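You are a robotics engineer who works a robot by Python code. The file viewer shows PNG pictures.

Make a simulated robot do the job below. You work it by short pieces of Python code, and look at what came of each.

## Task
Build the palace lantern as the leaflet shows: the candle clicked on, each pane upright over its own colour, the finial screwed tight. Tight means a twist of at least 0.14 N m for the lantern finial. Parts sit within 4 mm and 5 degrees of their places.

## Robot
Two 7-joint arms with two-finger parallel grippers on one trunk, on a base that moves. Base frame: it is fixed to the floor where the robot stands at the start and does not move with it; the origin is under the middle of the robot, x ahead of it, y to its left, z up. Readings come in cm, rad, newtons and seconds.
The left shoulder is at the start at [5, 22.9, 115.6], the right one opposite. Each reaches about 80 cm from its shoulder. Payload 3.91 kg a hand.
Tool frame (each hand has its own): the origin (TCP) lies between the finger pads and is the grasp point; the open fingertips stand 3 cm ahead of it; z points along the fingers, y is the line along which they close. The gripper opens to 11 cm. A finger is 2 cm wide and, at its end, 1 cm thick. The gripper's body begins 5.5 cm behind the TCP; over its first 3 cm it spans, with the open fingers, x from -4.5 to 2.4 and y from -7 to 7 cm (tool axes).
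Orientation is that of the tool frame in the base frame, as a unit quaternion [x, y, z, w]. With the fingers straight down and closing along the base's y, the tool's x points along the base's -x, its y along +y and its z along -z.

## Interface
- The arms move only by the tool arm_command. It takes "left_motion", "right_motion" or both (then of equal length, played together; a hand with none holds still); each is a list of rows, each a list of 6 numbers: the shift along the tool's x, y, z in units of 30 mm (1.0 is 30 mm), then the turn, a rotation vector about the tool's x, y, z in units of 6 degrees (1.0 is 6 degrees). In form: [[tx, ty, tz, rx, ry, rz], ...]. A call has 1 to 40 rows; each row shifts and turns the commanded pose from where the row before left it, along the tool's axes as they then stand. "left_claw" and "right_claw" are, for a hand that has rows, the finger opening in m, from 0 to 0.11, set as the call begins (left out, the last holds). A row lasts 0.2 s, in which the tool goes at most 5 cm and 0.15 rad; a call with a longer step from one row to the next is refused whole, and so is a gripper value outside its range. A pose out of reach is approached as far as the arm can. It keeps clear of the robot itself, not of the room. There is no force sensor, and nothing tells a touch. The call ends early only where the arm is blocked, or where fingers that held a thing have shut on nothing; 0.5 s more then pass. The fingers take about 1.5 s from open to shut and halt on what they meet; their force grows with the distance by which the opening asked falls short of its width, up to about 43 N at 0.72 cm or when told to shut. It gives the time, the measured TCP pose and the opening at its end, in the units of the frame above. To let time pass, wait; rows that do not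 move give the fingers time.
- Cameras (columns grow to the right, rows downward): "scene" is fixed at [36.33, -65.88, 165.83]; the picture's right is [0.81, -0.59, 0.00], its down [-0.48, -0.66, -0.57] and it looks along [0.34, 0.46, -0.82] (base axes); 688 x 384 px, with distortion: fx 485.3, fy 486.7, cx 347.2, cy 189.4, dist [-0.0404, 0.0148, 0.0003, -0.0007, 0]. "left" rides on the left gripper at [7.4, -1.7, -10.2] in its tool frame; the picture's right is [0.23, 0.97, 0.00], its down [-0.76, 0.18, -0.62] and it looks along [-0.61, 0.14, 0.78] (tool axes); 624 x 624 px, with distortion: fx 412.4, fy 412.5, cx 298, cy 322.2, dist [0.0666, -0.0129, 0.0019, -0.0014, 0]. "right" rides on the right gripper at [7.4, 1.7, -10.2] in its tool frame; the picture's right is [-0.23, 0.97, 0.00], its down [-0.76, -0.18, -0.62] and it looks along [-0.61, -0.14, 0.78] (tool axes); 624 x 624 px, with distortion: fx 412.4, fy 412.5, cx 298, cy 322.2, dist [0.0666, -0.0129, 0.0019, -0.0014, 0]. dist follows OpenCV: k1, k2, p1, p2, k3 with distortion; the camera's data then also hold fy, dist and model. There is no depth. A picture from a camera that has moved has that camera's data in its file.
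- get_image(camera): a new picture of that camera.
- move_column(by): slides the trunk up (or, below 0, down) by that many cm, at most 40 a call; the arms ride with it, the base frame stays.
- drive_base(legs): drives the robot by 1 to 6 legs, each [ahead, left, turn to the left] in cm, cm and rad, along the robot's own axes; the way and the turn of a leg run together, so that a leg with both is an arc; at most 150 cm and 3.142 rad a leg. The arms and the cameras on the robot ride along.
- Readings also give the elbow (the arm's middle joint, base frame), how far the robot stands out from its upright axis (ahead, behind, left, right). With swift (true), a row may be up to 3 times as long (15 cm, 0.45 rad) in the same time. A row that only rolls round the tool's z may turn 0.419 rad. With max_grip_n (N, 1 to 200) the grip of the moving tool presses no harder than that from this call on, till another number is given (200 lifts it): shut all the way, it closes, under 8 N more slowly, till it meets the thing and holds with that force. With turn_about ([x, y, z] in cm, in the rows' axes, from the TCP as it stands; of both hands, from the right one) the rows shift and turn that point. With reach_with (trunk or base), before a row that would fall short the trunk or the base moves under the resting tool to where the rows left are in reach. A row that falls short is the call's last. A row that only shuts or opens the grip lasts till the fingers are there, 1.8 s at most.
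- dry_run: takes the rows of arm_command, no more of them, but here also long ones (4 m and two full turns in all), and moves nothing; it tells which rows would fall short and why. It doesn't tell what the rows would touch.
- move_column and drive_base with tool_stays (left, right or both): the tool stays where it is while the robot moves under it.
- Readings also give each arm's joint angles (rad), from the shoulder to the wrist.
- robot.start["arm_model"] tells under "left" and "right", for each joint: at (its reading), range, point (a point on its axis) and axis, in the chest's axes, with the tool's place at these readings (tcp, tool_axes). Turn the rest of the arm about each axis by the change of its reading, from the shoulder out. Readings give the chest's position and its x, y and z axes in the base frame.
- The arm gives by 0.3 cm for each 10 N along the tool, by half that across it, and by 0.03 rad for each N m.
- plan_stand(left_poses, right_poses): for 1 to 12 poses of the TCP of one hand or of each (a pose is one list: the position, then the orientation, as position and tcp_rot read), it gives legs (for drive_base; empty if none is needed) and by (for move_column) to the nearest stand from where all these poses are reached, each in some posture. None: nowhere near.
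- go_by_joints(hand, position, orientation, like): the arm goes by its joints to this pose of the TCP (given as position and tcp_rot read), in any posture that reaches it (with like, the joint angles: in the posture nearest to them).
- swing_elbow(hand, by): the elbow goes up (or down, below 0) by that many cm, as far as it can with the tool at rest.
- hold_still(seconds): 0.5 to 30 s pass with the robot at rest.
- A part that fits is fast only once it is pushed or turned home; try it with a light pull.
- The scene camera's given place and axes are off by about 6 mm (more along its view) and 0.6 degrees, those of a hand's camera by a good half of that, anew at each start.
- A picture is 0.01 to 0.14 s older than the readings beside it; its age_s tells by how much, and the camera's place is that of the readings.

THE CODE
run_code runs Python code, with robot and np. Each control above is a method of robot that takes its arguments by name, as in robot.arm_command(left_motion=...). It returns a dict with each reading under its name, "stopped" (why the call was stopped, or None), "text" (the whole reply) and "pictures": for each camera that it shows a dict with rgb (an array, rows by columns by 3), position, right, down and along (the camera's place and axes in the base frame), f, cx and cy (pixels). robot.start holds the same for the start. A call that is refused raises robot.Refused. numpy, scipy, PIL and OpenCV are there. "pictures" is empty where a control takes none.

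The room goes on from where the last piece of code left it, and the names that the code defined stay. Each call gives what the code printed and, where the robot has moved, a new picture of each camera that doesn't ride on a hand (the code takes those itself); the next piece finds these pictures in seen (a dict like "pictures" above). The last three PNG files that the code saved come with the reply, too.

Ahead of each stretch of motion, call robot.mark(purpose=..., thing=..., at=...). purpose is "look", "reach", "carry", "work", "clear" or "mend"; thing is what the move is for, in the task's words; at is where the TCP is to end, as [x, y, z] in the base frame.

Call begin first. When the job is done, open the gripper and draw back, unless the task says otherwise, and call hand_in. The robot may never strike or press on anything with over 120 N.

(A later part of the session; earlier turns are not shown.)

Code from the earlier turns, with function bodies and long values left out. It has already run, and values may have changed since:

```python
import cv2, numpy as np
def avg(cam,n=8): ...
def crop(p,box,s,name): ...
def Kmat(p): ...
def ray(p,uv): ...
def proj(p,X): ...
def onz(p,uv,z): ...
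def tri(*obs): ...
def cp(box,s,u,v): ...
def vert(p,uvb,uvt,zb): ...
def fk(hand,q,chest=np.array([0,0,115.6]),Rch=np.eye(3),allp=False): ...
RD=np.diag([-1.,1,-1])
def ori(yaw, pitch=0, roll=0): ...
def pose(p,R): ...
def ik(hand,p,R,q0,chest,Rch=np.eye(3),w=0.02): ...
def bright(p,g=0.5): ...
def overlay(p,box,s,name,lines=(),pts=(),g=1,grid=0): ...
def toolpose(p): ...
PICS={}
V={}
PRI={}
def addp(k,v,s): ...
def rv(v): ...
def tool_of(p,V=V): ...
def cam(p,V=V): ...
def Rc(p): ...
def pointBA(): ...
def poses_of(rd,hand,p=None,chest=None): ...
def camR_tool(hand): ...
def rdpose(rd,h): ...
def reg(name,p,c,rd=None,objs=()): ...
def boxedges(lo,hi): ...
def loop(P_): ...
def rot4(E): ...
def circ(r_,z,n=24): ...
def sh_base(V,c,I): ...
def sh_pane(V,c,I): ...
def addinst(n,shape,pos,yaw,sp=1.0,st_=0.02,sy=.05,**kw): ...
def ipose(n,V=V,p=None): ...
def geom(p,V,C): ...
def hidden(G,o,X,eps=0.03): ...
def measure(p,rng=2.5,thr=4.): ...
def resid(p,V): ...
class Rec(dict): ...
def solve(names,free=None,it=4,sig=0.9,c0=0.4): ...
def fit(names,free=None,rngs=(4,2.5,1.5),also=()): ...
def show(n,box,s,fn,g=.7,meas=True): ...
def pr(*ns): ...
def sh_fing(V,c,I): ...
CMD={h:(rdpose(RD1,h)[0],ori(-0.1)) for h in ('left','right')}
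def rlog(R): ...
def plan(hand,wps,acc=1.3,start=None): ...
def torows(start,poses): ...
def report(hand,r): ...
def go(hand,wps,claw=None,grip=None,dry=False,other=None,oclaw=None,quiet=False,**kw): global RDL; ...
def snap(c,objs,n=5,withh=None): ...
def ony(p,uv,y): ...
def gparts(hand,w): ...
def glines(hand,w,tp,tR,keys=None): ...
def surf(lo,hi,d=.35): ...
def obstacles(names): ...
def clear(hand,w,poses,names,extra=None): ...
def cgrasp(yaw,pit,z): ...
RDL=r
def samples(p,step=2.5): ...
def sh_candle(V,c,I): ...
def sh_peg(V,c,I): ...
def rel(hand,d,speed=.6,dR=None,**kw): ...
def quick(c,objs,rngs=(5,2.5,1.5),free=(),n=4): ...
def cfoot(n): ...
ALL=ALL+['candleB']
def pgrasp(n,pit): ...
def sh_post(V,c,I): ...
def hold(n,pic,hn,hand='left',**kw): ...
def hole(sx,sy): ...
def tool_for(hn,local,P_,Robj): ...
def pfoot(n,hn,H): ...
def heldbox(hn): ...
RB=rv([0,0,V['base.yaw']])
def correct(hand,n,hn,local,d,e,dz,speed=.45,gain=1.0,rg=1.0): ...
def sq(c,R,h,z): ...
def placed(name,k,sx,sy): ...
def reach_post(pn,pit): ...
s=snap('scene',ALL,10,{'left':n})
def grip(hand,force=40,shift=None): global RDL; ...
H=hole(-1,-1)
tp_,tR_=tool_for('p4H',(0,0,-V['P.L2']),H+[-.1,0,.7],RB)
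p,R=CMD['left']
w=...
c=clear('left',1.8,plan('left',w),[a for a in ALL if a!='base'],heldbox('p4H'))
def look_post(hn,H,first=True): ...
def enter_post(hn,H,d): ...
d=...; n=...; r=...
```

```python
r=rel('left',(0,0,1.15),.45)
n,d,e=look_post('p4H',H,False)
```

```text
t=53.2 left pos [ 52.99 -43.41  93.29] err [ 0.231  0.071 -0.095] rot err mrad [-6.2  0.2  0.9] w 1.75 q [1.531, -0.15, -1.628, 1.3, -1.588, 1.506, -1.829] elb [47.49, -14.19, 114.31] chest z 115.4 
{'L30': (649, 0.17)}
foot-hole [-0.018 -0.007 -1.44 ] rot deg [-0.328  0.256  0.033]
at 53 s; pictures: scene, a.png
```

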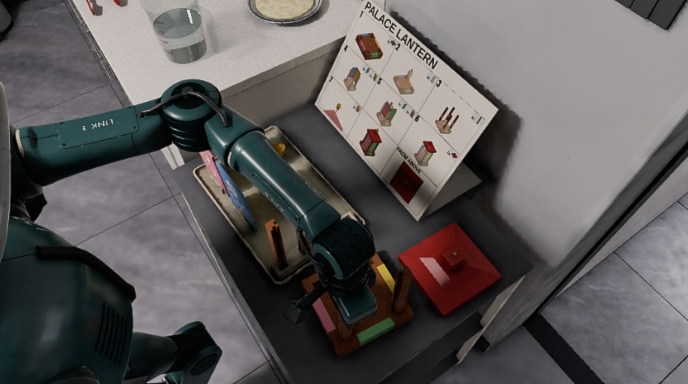

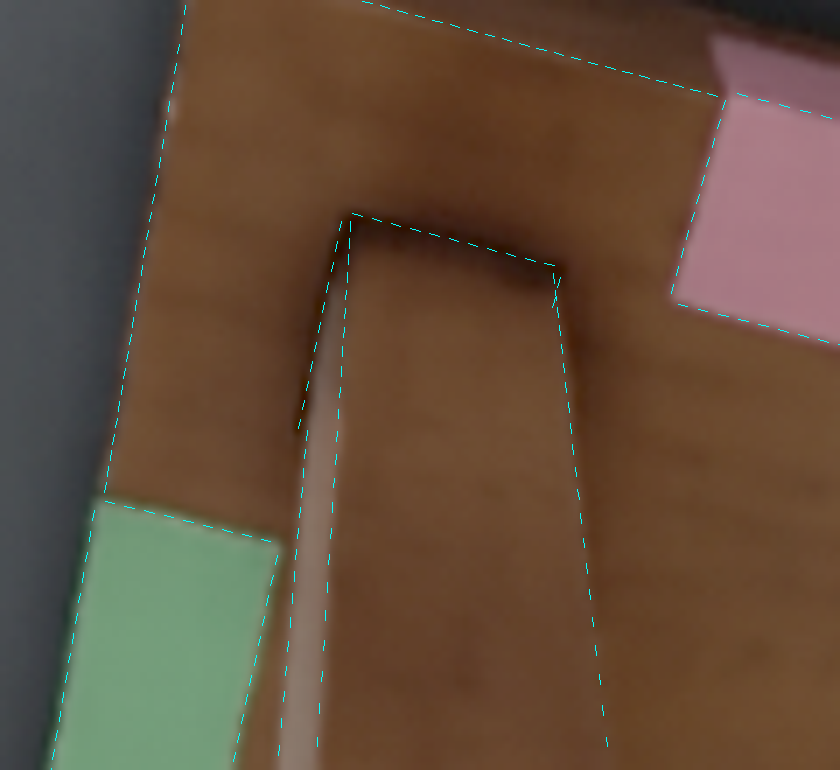

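```python
r=rel('left',(-.03,-.03,-.7),.45)
n,d,e=look_post('p4H',H,False); assert d[2]<-1.65
def release_post(name,k,sx,sy):
    placed(name,k,sx,sy)
    robot.mark(purpose='clear',thing='post',at=(CMD['left'][0]+[0,0,8]).tolist())
    go('left',[],claw=4.0)
release_post('qNR',0,-1,-1)
n=reach_post('p2',0); pr('qFR','qNR')
show(n,(0,0,624,460),2,'a.png')
```

```text
t=53.7 left pos [ 52.85 -43.44  92.98] err [0.121 0.071 0.295] rot err mrad [-4.2  0.   1.1] w 1.75 q [1.527, -0.154, -1.634, 1.295, -1.593, 1.503, -1.829] elb [47.37, -13.91, 114.16] chest z 115.43 
{'L31': (643, 0.17)}
foot-hole [-0.016 -0.003 -1.725] rot deg [-0.125  0.129  0.063]
t=54.5 left pos [ 52.94 -43.48  92.56] err [ 0.211  0.031 -0.125] rot err mrad [-2.2 -0.1  5.1] w 4.04 q [1.52, -0.155, -1.641, 1.295, -1.6, 1.496, -1.826] elb [47.45, -13.75, 113.41] chest z 115.41 
[(1.12, 'p2', 'f-10', 12), (1.12, 'qNR', 'f10', 0), (3.6, 'p1', 'f-12', 12), (5.03, 'candleB', 'f10', 0)]
t=57.5 left pos [ 56.79 -24.34  91.93] err [ 0.151 -0.039 -0.235] rot err mrad [-2.  -2.  -2.4] w 4.04 q [1.499, 0.422, -1.621, 1.693, -1.648, 1.499, -1.834] elb [46.28, 3.59, 113.57] chest z 115.41 
{'L32': (1154, 0.21)}
L32 [-0.083  0.026  0.062  0.099 -0.174  0.046] +- [0.002 0.003 0.009 0.018 0.014 0.015]
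p2 [ 56.777 -24.287  93.584   0.021   0.225   2.5  ] +- [0.031 0.011 0.034 0.096 0.308 0.313]
post in tool [0.081 0.032 1.579]
qFR [ 63.854 -45.116  94.484   0.      0.     -8.212] +- [0.1   0.1   0.1   0.458 0.458 0.859]
qNR [ 52.967 -43.545  94.485   0.      0.     -8.212] +- [0.1   0.1   0.1   0.458 0.458 0.859]
at 58 s; pictures: scene, a.png
```

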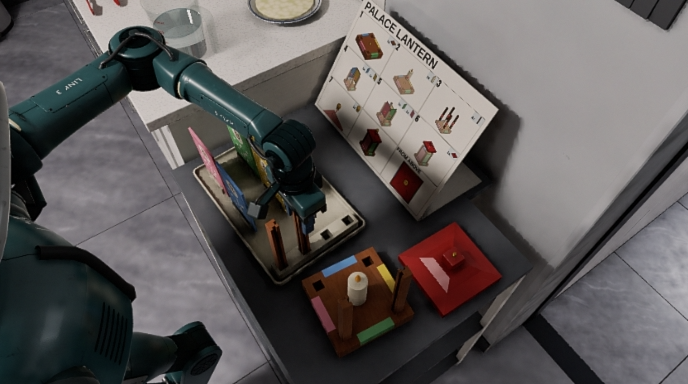

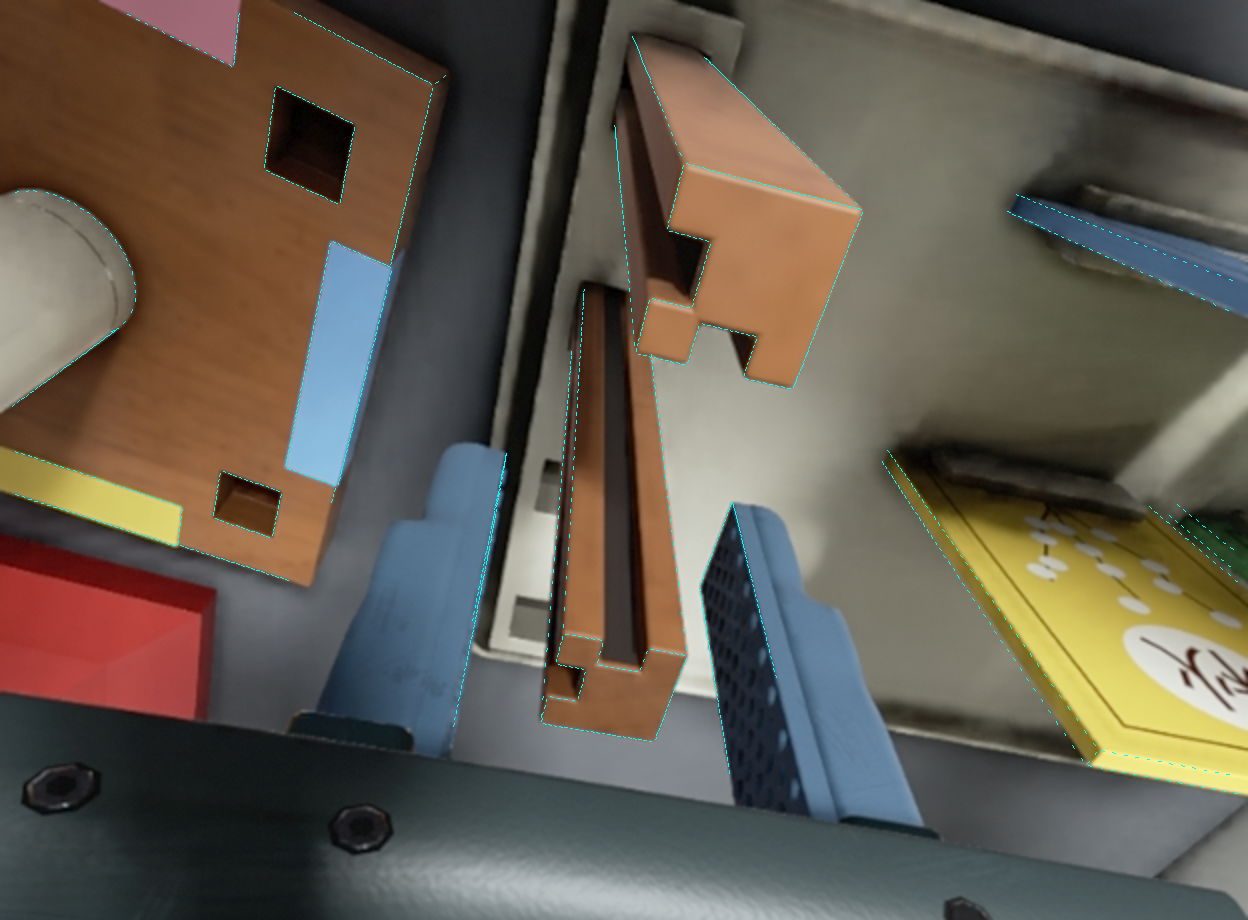

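```python
def carry_post(pn,n,H):
    hn=pn+'H'; V[pn+'.b']=0
    hold(pn,n,hn,foot=True,grooves=True); ALL.remove(pn)
    t,R=tool_of(PICS[n]); dy=(ipose(pn)[0]-t)[1]
    r=grip('left',40,np.array([0,dy,0]) if abs(dy)>.1 else None); assert 1.3<r['left_gripper_width']<1.9
    tp_,tR_=tool_for(hn,(0,0,-V['P.L2']),H+[-.08,0,.8],RB)
    p,R=CMD['left']
    w=[(p+[0.05,0,3],None,1.5,1),(p+[0.05,0,7],None,3,2.5),(tp_+[0,0,3.5],tR_,4,2),(tp_+[0,0,1],None,1.5,.3),(tp_,None,.5)]
    c=clear('left',1.8,plan('left',w),[a for a in ALL if a!='base'],heldbox(hn)); print(c); assert c[0][0]>1.2
    robot.mark(purpose='carry',thing='post',at=(tp_-[0,0,2.6]).tolist())
    go('left',w)
    return look_post(hn,H)
H=hole(1,1); n,d,e=carry_post('p2',n,H); show(n,(0,0,624,460),2,'b.png')
```

```text
t=58.3 left pos [ 56.79 -24.35  91.95] err [ 0.151 -0.049 -0.215] rot err mrad [-2.  -2.  -2.4] w 1.74 q [1.499, 0.422, -1.621, 1.693, -1.648, 1.499, -1.834] elb [46.28, 3.59, 113.57] chest z 115.41 
[(3.63, 'p1', 'f-11', 0), (3.91, 'candleB', 'held', 7), (6.91, 'qFR', 'f-11', 11), (7.72, 'yellow', 'f11', 0)]
t=61.2 left pos [ 65.34 -34.17  95.38] err [ 0.069  0.048 -0.103] rot err mrad [ 2.3 -0.2 -1.1] w 1.73 q [1.552, -0.009, -1.578, 1.021, -1.587, 1.553, -2.253] elb [48.03, -9.61, 115.25] chest z 115.41 
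{'L33': (675, 0.2), 'S34': (357, 0.1)}
p2H [ 0.093 -0.005  1.559  0.081  0.441  0.02 ] +- [0.026 0.009 0.029 0.079 0.223 0.293]
L33 [-0.015  0.014  0.034 -0.107  0.01   0.002] +- [0.014 0.013 0.018 0.042 0.043 0.04 ]
foot-hole [-0.084  0.072  0.71 ] rot deg [0.049 0.23  0.043]
at 61 s; pictures: scene, a.png, b.png
```

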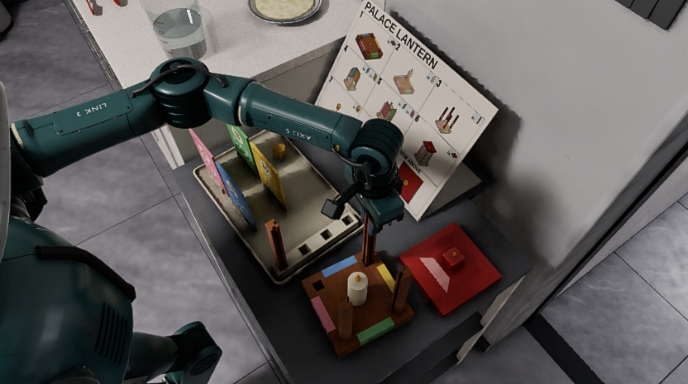

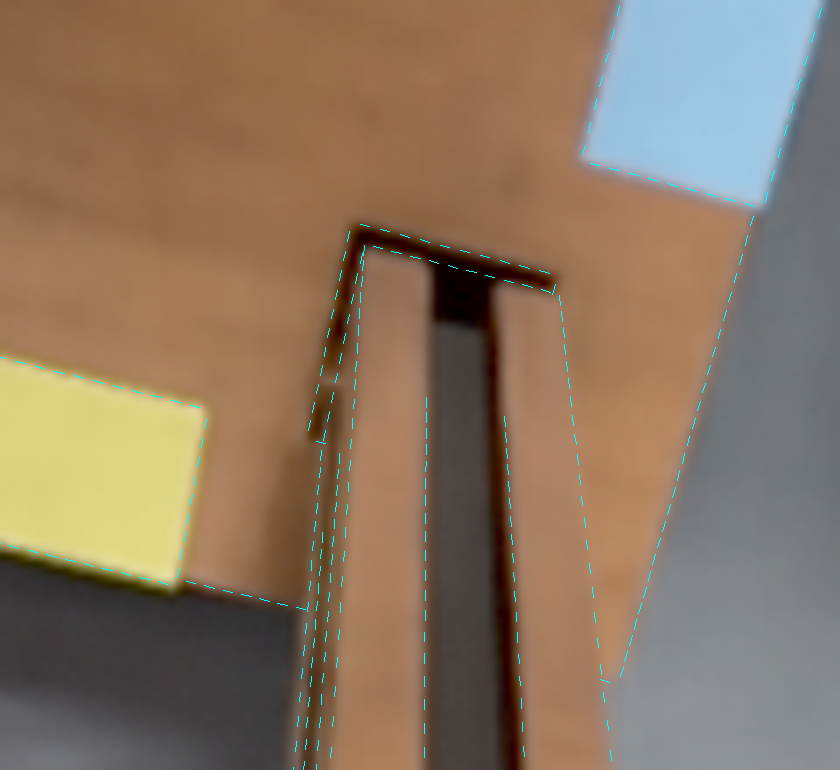

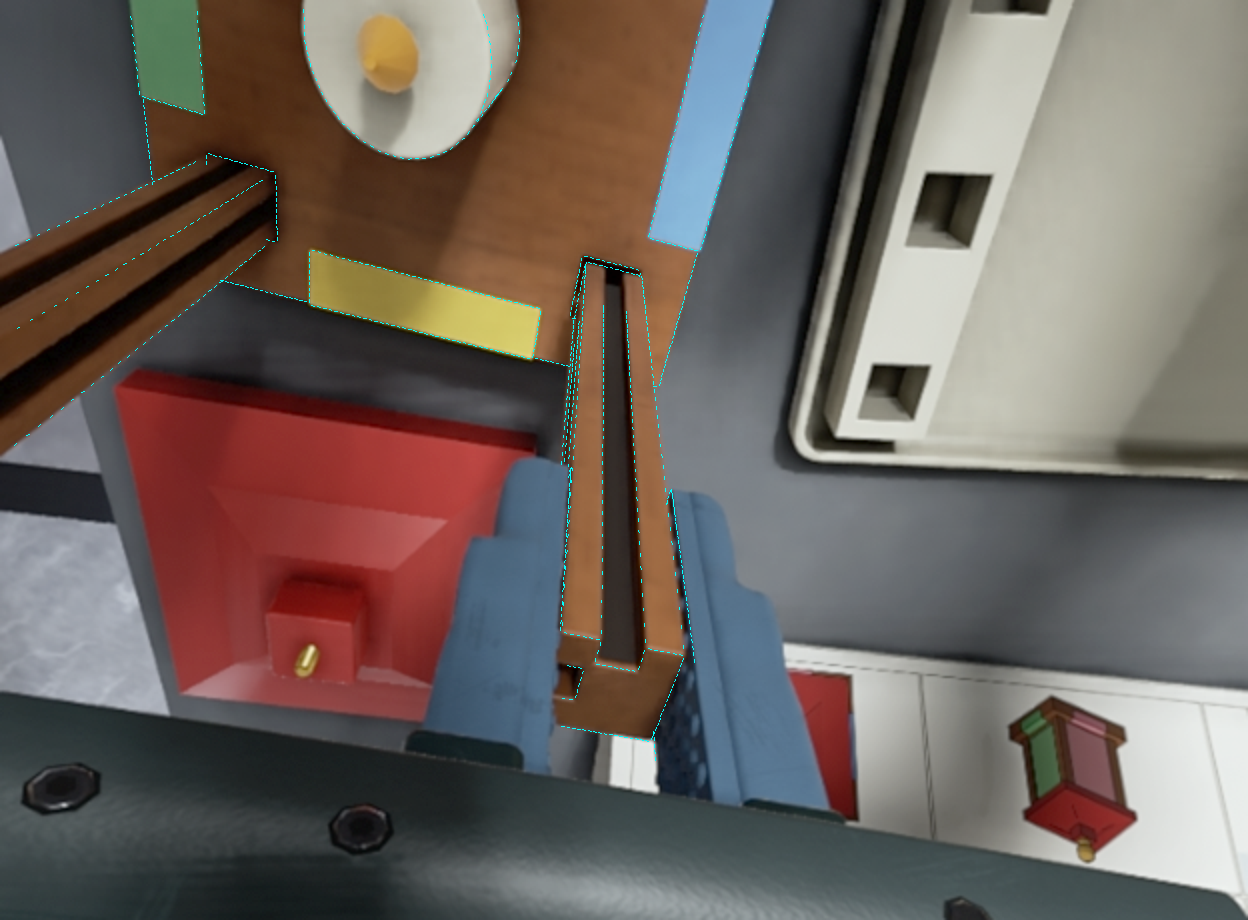

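```python
def seat_post(hn,H,d):
    n,d,e=enter_post(hn,H,d)
    if d[2]<-.15:
        robot.mark(purpose='work',thing='post',at=(CMD['left'][0]+[0,0,-1.8-d[2]]).tolist())
        rel('left',(-d[0]*.5,-d[1]*.5,-1.76-d[2]-.3),.7)
        n,d,e=look_post(hn,H,False)
    return n,d,e
n,d,e=seat_post('p2H',H,d)
```

```text
t=62.3 left pos [ 65.47 -34.37  94.4 ] err [ 0.115 -0.08  -0.024] rot err mrad [ 4.4  1.7 -1.1] w 1.73 q [1.536, -0.017, -1.587, 1.007, -1.597, 1.538, -2.258] elb [48.12, -9.9, 114.51] chest z 115.41 
{'L35': (703, 0.23)}
foot-hole [-0.005 -0.038 -0.319] rot deg [ 0.122  0.317 -0.044]
t=63.1 left pos [ 65.36 -34.19  92.87] err [0.002 0.081 0.188] rot err mrad [-3.7  0.3 -1.1] w 1.73 q [1.51, -0.01, -1.599, 1.009, -1.609, 1.51, -2.262] elb [48.09, -9.6, 113.61] chest z 115.43 
{'L36': (692, 0.22)}
foot-hole [-0.012  0.038 -1.792] rot deg [-0.224  0.191 -0.003]
at 63 s; pictures: scene, a.png
```

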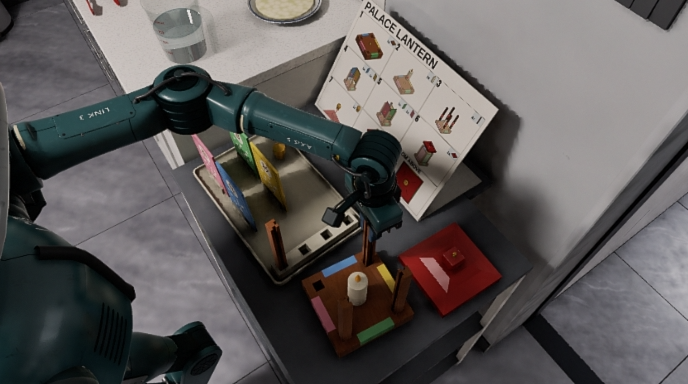

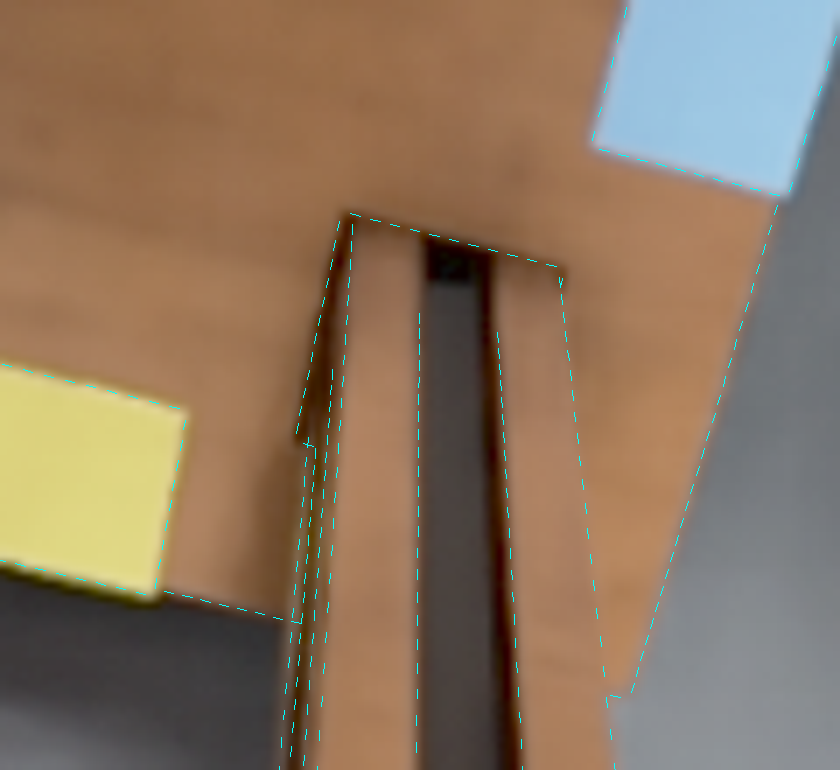

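```python
release_post('qFL',2,1,1)
n=reach_post('p1',0); show(n,(0,0,624,460),1.5,'c.png')
t,R=tool_of(PICS[n]); assert np.abs((ipose('p1')[0]-t)[:2]).max()<.35 and (PICS[n]['meas']['own']=='p1').sum()>100
H=hole(-1,1); n,d,e=carry_post('p1',n,H); show(n,(0,0,624,460),2,'b.png')
```

```text
t=63.9 left pos [ 65.43 -34.12  92.42] err [ 0.072  0.151 -0.262] rot err mrad [-3.7  0.3 -1.1] w 4.05 q [1.504, -0.01, -1.6, 1.011, -1.613, 1.504, -2.26] elb [47.99, -9.48, 113.22] chest z 115.41 
[(1.07, 'qFL', 'f11', 0), (1.11, 'p1', 'f-10', 11), (4.75, 'candleB', 'f-10', 0), (5.84, 'qFR', 'f-11', 0)]
t=66.7 left pos [ 50.87 -24.41  92.15] err [-0.111  0.106 -0.039] rot err mrad [4.  0.1 0. ] w 4.05 q [1.501, 0.469, -1.637, 1.923, -1.663, 1.503, -1.644] elb [45.79, 5.14, 113.49] chest z 115.48 
{'L37': (810, 0.2)}
L37 [-0.011  0.027 -0.009 -0.016 -0.021 -0.018] +- [0.008 0.013 0.012 0.045 0.037 0.021]
p1 [ 51.255 -24.476  93.561   0.02    0.561   1.871] +- [0.032 0.018 0.039 0.1   0.292 0.3  ]
post in tool [ 0.386 -0.107  1.431]
Traceback (most recent call last):
  File "code47", line 4, in <module>
    t,R=tool_of(PICS[n]); assert np.abs((ipose('p1')[0]-t)[:2]).max()<.35 and (PICS[n]['meas']['own']=='p1').sum()>100
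                                 ^^^^^^^^^^^^^^^^^^^^^^^^^^^^^^^^^^^^^^^^^^^^^^^^^^^^^^^^^^^^^^^^^^^^^^^^^^^^^^^^^^^^^
AssertionError
at 67 s; pictures: scene, c.png
```

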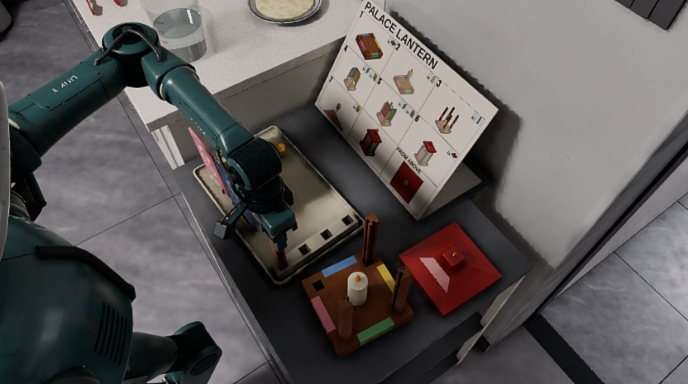

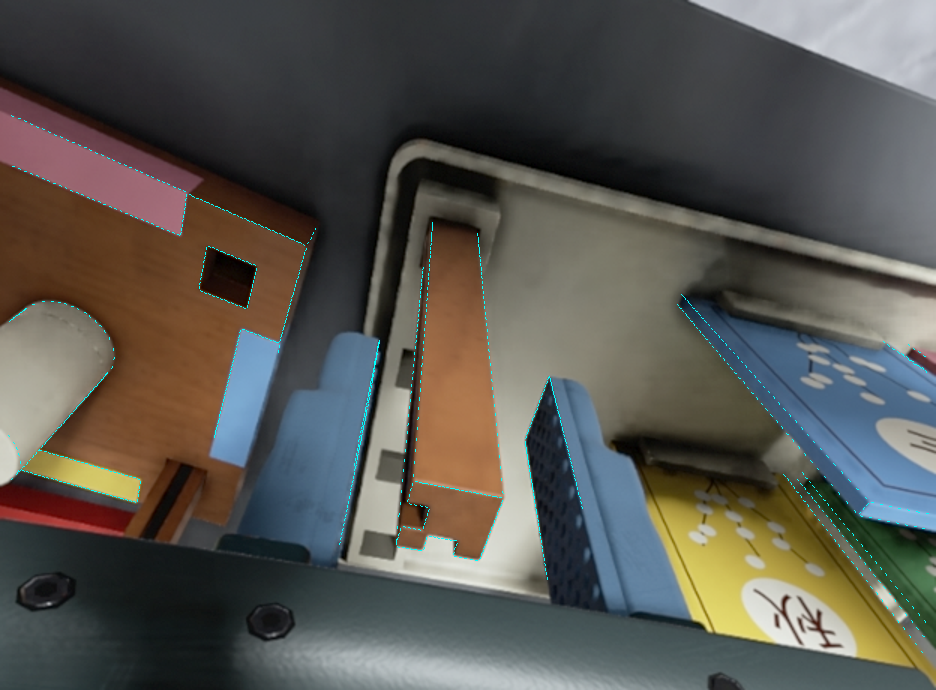

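```python
V['p1.x']-=.05
H=hole(-1,1); n,d,e=carry_post('p1',n,H); show(n,(0,0,624,460),2,'b.png')
```

```text
t=67.5 left pos [ 50.87 -24.43  92.15] err [-0.111  0.086 -0.039] rot err mrad [2. 0. 0.] w 1.74 q [1.501, 0.469, -1.637, 1.923, -1.663, 1.503, -1.644] elb [45.79, 5.14, 113.49] chest z 115.48 
[(4.09, 'candleB', 'held', 10), (6.91, 'qNR', 'f-11', 10), (7.73, 'blue', 'f11', 0), (9.33, 'qFL', 'held', 10)]
t=70.0 left pos [ 54.03 -32.69  95.53] err [-0.094 -0.081 -0.102] rot err mrad [ 3.9 -1.  -1.1] w 1.72 q [1.555, 0.192, -1.581, 1.621, -1.588, 1.562, -1.855] elb [48.28, -3.37, 114.92] chest z 115.48 
{'L38': (798, 0.27), 'S39': (370, 0.14)}
p1H [ 0.378 -0.001  1.445  0.02   0.373 -0.099] +- [0.026 0.011 0.031 0.1   0.169 0.294]
L38 [ 0.036  0.061  0.07  -0.03  -0.026 -0.036] +- [0.014 0.016 0.018 0.047 0.047 0.022]
foot-hole [-0.204  0.074  0.783] rot deg [ 0.293  0.341 -0.181]
at 70 s; pictures: scene, a.png, b.png
```

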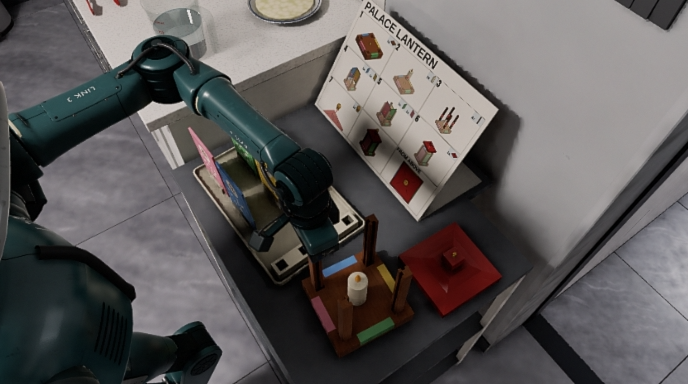

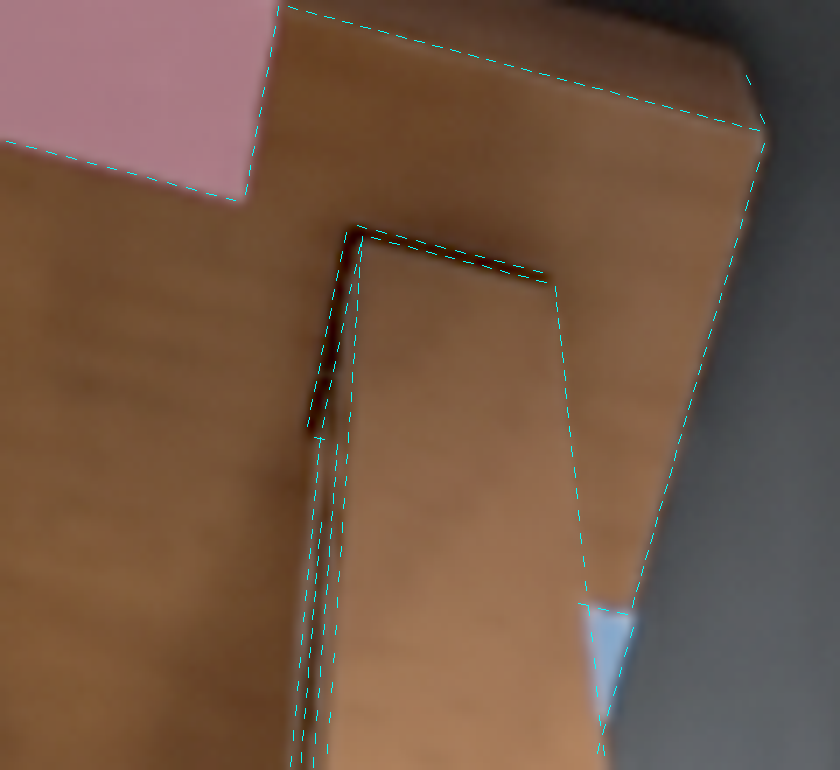

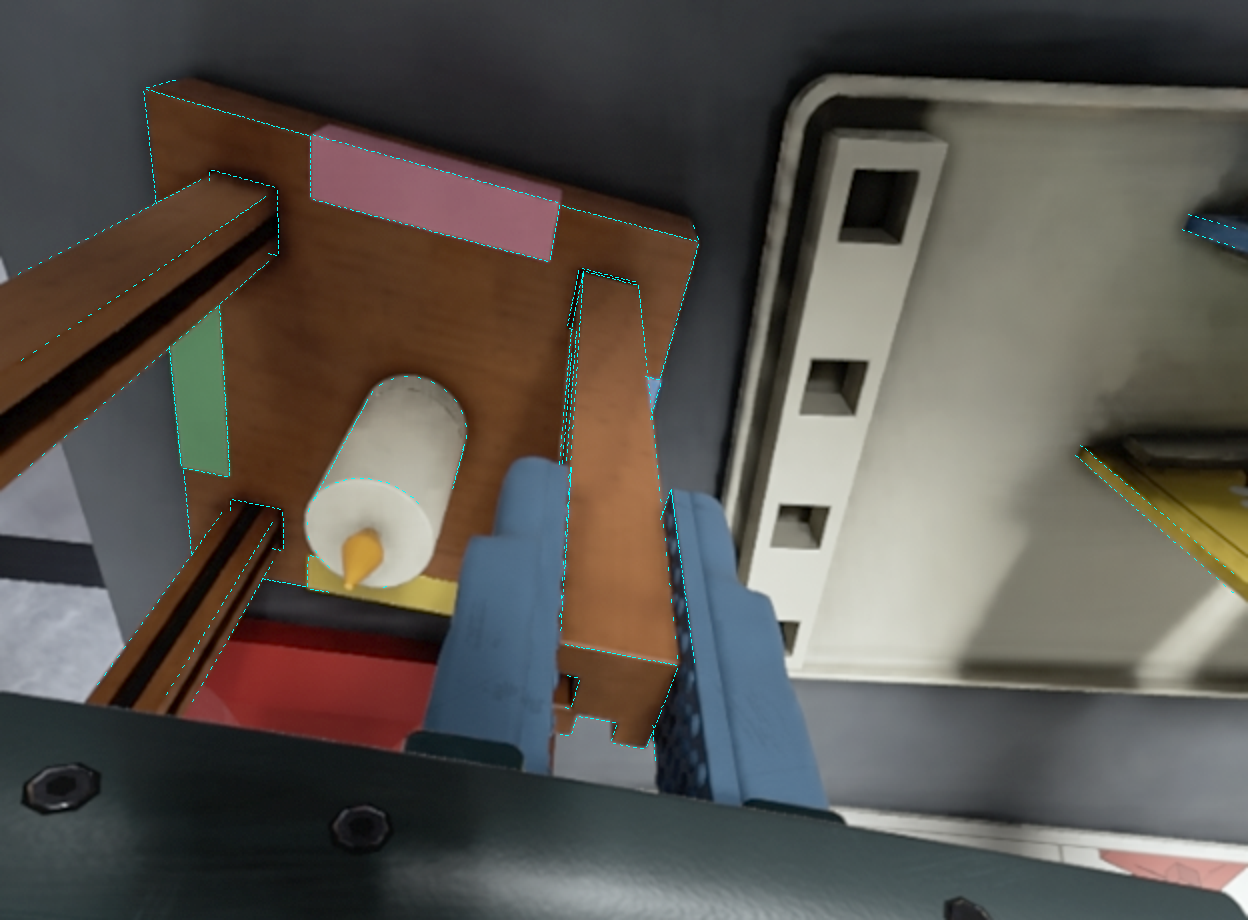

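```python
n,d,e=seat_post('p1H',H,d*[.85,1,1])
```

```text
t=71.2 left pos [ 54.27 -32.74  94.49] err [-0.028 -0.057 -0.009] rot err mrad [ 3.9 -1.  -1.1] w 1.72 q [1.538, 0.187, -1.595, 1.609, -1.606, 1.545, -1.861] elb [48.24, -3.49, 114.58] chest z 115.48 
{'L40': (793, 0.27)}
foot-hole [-0.013 -0.028 -0.277] rot deg [ 0.25   0.353 -0.188]
t=72.1 left pos [ 54.34 -32.62  92.96] err [0.036 0.049 0.244] rot err mrad [ 3.9 -1.  -1.1] w 1.72 q [1.513, 0.185, -1.614, 1.604, -1.63, 1.522, -1.862] elb [47.59, -3.24, 113.79] chest z 115.5 
{'L41': (747, 0.27)}
foot-hole [-0.009 -0.004 -1.818] rot deg [ 0.197  0.389 -0.193]
at 72 s; pictures: scene, a.png
```

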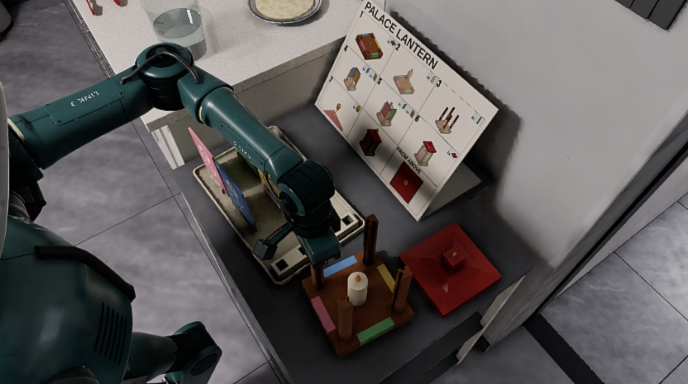

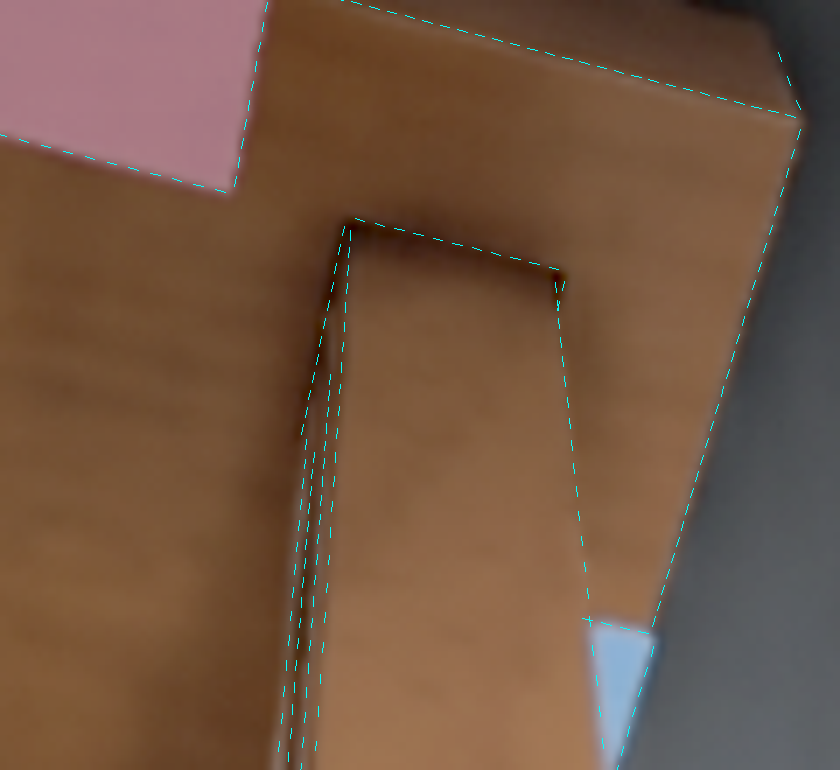

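```python
release_post('qNL',3,-1,1)
for q_,pic,hn in (('qFR','L23','p3H'),('qNR','L31','p4H'),('qFL','L36','p2H'),('qNL','L41','p1H')):
    t,R=ipose(hn,V,PICS[pic]); f=t-R[:,2]*V['P.L2']
    addp(q_+'.x',f[0],.04);addp(q_+'.y',f[1],.04);addp(q_+'.z',V['base.z']+16.37,.04);addp(q_+'.a',0,.0015);addp(q_+'.b',0,.0015);addp(q_+'.yaw',np.arctan2(R[1,0],R[0,0]),.008)
def reach_pane(pn,yaw=92,w0=4):
    t,R=ipose(pn); foot=t-R[:,2]*15; tilt=rv([0,np.radians(-1.2),0]); gp=foot+tilt@[0,0,15.3]; gR=tilt@ori(yaw)
    p,Rr=CMD['left']
    w=[(p+[0,0,2],None,2,1),(np.r_[p[:2],100.5],None,4,2),(gp+[0,0,8],gR,4.5,2.5),(gp+[0,0,1.2],None,3,.5),(gp,None,.9)]
    ps=plan('left',w); c=clear('left',w0,ps,ALL); print(c); assert c[0][0]>.6
    robot.mark(purpose='reach',thing=pn+' pane',at=gp.tolist())
    go('left',w)
    n=snap('left',ALL); s=snap('scene',ALL,8,{'left':n})
    fit([n,s],free=lambda k:k.startswith((n+'.',pn+'.','q')),also=['L0','L1','S0'],rngs=(8,4,1.5)); pr(n,pn); t,R=tool_of(PICS[n]); print('pane in tool',(R@RD).T@(ipose(pn)[0]-t))
    show(n,(0,0,624,460),2,'a.png'); show(s,(290,190,440,365),6,'b.png')
    return n
n=reach_pane('blue')
```

```text
t=72.9 left pos [ 54.29 -32.63  92.72] err [-0.014  0.039  0.004] rot err mrad [-1.8  3.5 -3.1] w 4.03 q [1.506, 0.188, -1.616, 1.604, -1.632, 1.515, -1.866] elb [48.06, -3.17, 113.4] chest z 115.48 
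[(1.08, 'qNL', 'f10', 0), (1.44, 'blue', 'f10', 18), (3.14, 'yellow', 'f-11', 19), (4.92, 'candleB', 'f-10', 0)]
t=77.5 left pos [50.7  -8.82 90.53] err [-0.122 -0.072 -0.194] rot err mrad [-1.1 -0.3  1.9] w 4.03 q [1.475, 0.977, -1.66, 2.107, -1.723, 1.443, -0.391] elb [36.15, 17.46, 113.4] chest z 115.47 
{'L42': (466, 0.34), 'S43': (350, 0.12)}
L42 [-0.03  -0.038  0.141  0.03   0.05   0.063] +- [0.011 0.008 0.018 0.036 0.048 0.044]
blue [50.511 -8.782 90.429  0.223 -2.238  1.938] +- [0.011 0.011 0.018 0.085 0.075 0.076]
pane in tool [ 0.098  0.154 -0.257]
at 78 s; pictures: scene, a.png, b.png
```

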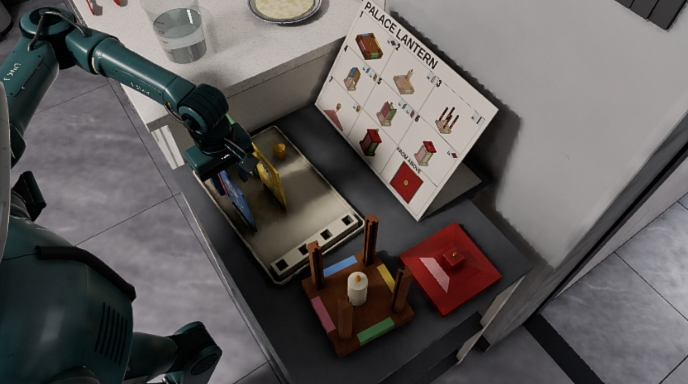

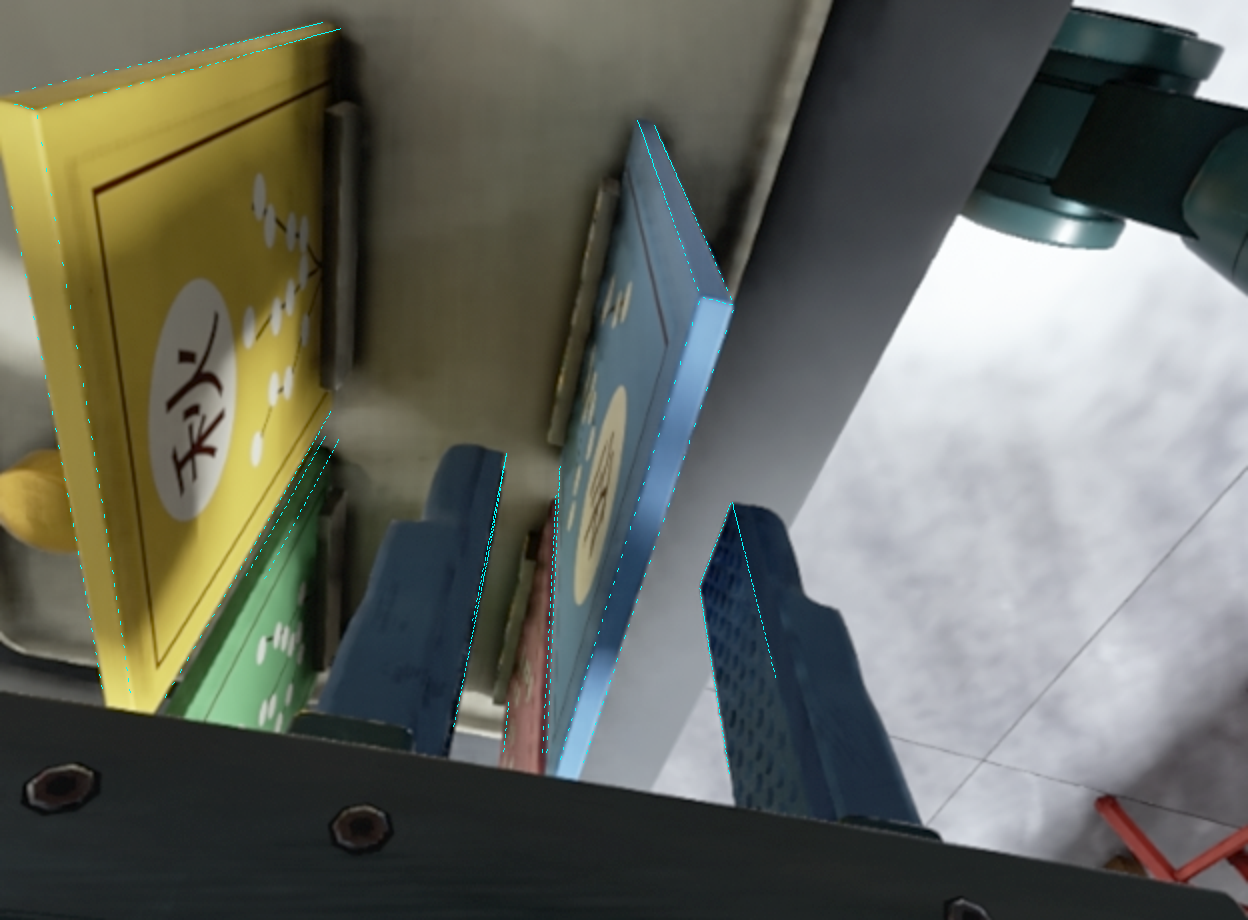

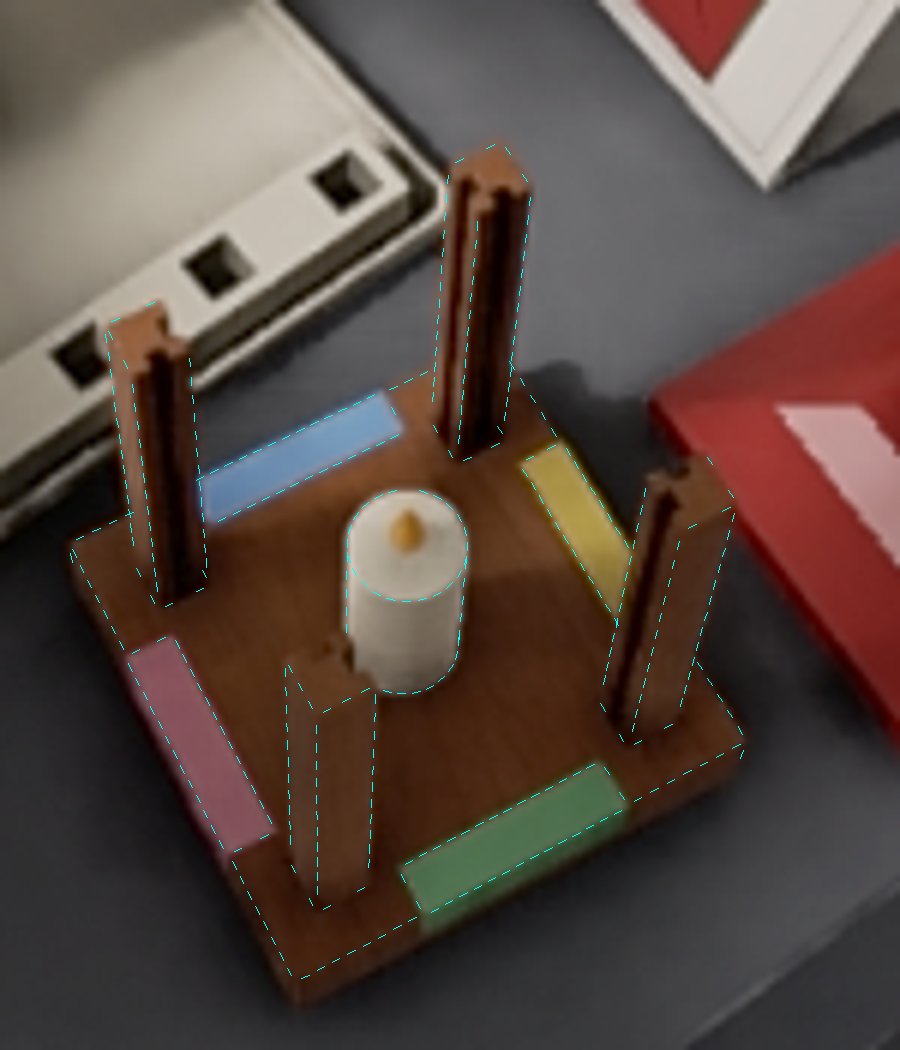

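```python
addp('N.H',15,.1)
for k in ('blue','pink','yellow','green'): addp(k+'.a',0.0013,.001); PRI[k+'.z']=(90.4,.06)
KEY=['S0','L0','L1','R0','R1','L2','L3','L4','S5','L9','L10','S11','L24','L26','L32','L33','L37','L38','L42','S43']
fit(KEY,rngs=(3,1.5)); pr('N','P','left','base','blue','yellow','qFL','qNL','qFR','qNR')
hold('blue',n,'blueH',foot=True); ALL.remove('blue')
r=go('left',[],claw=0.08,grip=25); print(r['left_gripper_width'])
```

```text
{'S0': (466, 0.11), 'L0': (395, 0.18), 'L1': (1322, 0.17), 'R0': (595, 0.21), 'R1': (335, 0.19), 'L2': (387, 0.29), 'L3': (871, 0.25), 'L4': (820, 0.16), 'S5': (265, 0.12), 'L9': (895, 0.2), 'L10': (714, 0.18), 'S11': (306, 0.12), 'L24': (547, 0.21), 'L26': (670, 0.15), 'L32': (1145, 0.16), 'L33': (693, 0.17), 'L37': (821, 0.17), 'L38': (790, 0.22), 'L42': (532, 0.23), 'S43': (354, 0.12)}
{'N.t': 0.22, 'N.w': 4.959, 'N.H': 15.0}
{'P.w': 0.877, 'P.g': 0.315, 'P.d': 0.432, 'P.L': 15.5, 'P.f': 0.8, 'P.L2': 18.162}
left [-0.155 -0.096 -0.397 -0.182 -0.232 -0.291] +- [0.007 0.016 0.018 0.029 0.028 0.028]
base [ 59.18  -38.916  78.101   0.006   0.003  -8.259] +- [0.015 0.013 0.028 0.026 0.025 0.035]
blue [50.533 -8.803 90.409  0.07  -2.392  1.832] +- [0.016 0.022 0.027 0.045 0.052 0.063]
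yellow [58.511 -8.542 90.391  0.105 -2.388  1.781] +- [0.016 0.022 0.027 0.041 0.044 0.057]
qFL [ 65.431 -34.208  94.474  -0.01   -0.011  -8.167] +- [0.033 0.034 0.039 0.085 0.085 0.452]
qNL [ 54.546 -32.673  94.473  -0.007  -0.012  -8.376] +- [0.03  0.036 0.04  0.085 0.083 0.45 ]
qFR [ 63.809 -45.204  94.473   0.028  -0.034  -8.546] +- [0.022 0.022 0.039 0.074 0.072 0.411]
qNR [ 52.953 -43.556  94.473   0.018  -0.025  -8.015] +- [0.023 0.025 0.04  0.078 0.068 0.397]
t=79.4 left pos [50.75 -8.77 90.54] err [-0.072 -0.022 -0.184] rot err mrad [ 0.4 -1.7  1.9] w 0.38 q [1.475, 0.979, -1.66, 2.105, -1.724, 1.443, -0.393] elb [35.83, 17.54, 113.49] chest z 115.47 
0.38
at 79 s; pictures: scene
```

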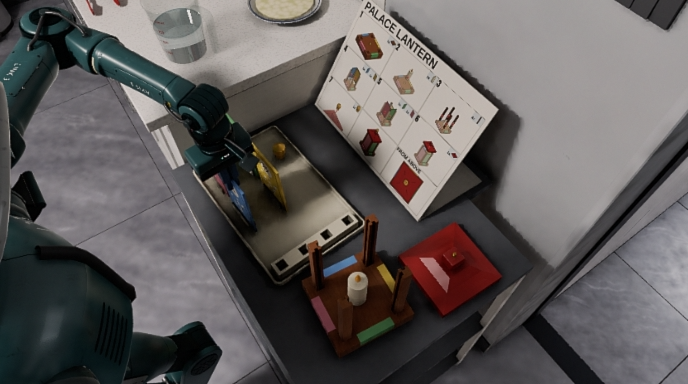

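```python
def slot(a,b):
    """mid point of the two post tops; frame whose x runs from a to b"""
    A,B_=ipose(a)[0],ipose(b)[0]; u=B_-A; return (A+B_)/2,np.arctan2(u[1],u[0])
# a held pane has its normal along the tool's y: its frame is turned by -90 degrees
def fix_heldpane(pn,pic):
    t,R=tool_of(PICS[pic]); G=R@RD; a,A=ipose(pn); M=G.T@A; hn=pn+'H'
    addp(hn+'.yaw',-np.pi/2,.004); addp(hn+'.a',0,.004); addp(hn+'.y',0,.03); addp(hn+'.b',np.arctan2(M[0,2],M[2,2]),.01)
fix_heldpane('blue',n)
def pane_target(hn,a,b,h):
    M,yaw=slot(a,b); return tool_for(hn,(0,0,-V['N.H']),M+[0,0,h],rv([0,0,yaw-np.pi/2]))
def nfoot(n,hn,a,b):
    M,yaw=slot(a,b); t,R=ipose(hn,V,PICS[n]); d=t-R[:,2]*V['N.H']-M; e=rlog(R@rv([0,0,np.pi/2-yaw])); Z=rv([0,0,-yaw])
    print('foot-slot',d,'(along,across)',(Z@d)[:2],'rot deg (slot axes)',np.degrees(Z@e)); return d,e
def look_pane(hn,a,b,first=True):
    n=snap('left',ALL+[hn]); names=[n]
    if first: names.append(snap('scene',ALL+[hn],8,{'left':n}))
    fit(names,free=lambda k:k.startswith(n+'.') or (first and (k.startswith(hn+'.') or k[0]=='q' or k=='N.H')),also=[k for k in KEY if first and any(o[0]=='q' for o in PICS[k]['objs'])],rngs=(6,3,1.5))
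    if first: pr(hn,n,a,b,'N')
    d,e=nfoot(n,hn,a,b); show(n,(220,0,420,330),4,'a.png',g=.6)
    return n,d,e
tp_,tR_=pane_target('blueH','qFL','qNL',.9)
p,R=CMD['left']
w=[(p+[0,0,2],None,1.2,.8),(p+[0,-.3,7],None,3.5,3),(tp_+[-1.5,9,1.5],tR_,4.5,3),(tp_+[0,0,1.5],None,3,1),(tp_,None,.6)]
c=clear('left',.4,plan('left',w),ALL,heldbox('blueH')); print(c); go('left',w,dry=True); assert c[0][0]>.7
robot.mark(purpose='carry',thing='blue pane',at=(tp_-[0,0,17.2]).tolist())
go('left',w)
n,d,e=look_pane('blueH','qFL','qNL'); show(n,(0,0,624,460),2,'b.png')
```

```text
[(0.9, 'qFL', 'held', 20), (0.9, 'qNL', 'held', 20), (1.25, 'pink', 'held', 0), (4.32, 'yellow', 'held', 7)]
21 rows: every row is in reach
t=83.9 left pos [ 60.05 -33.33 110.56] err [ 0.028  0.115 -0.02 ] rot err mrad [ 1.8 -4.3 -2.1] w 0.42 q [1.859, 0.075, -1.532, 1.229, -1.323, 1.721, 1.038] elb [46.71, -6.91, 124.48] chest z 115.7 
{'L44': (974, 0.17), 'S45': (422, 0.14)}
blueH [ -0.022  -0.033  -0.268  -0.012   0.018 -89.94 ] +- [0.013 0.01  0.041 0.049 0.1   0.114]
L44 [ 0.033 -0.059 -0.05   0.011 -0.032  0.051] +- [0.017 0.02  0.021 0.035 0.032 0.021]
qFL [ 65.434 -34.218  94.473  -0.01   -0.012  -8.218] +- [0.013 0.016 0.038 0.079 0.077 0.417]
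qNL [ 54.546 -32.679  94.476  -0.01   -0.019  -8.345] +- [0.024 0.034 0.038 0.085 0.082 0.44 ]
{'N.t': 0.22, 'N.w': 4.959, 'N.H': 15.079}
foot-slot [0.227 0.098 0.678] (along,across) [-0.211 -0.128] rot deg (slot axes) [-0.148  0.353  0.087]
at 84 s; pictures: scene, a.png, b.png
```

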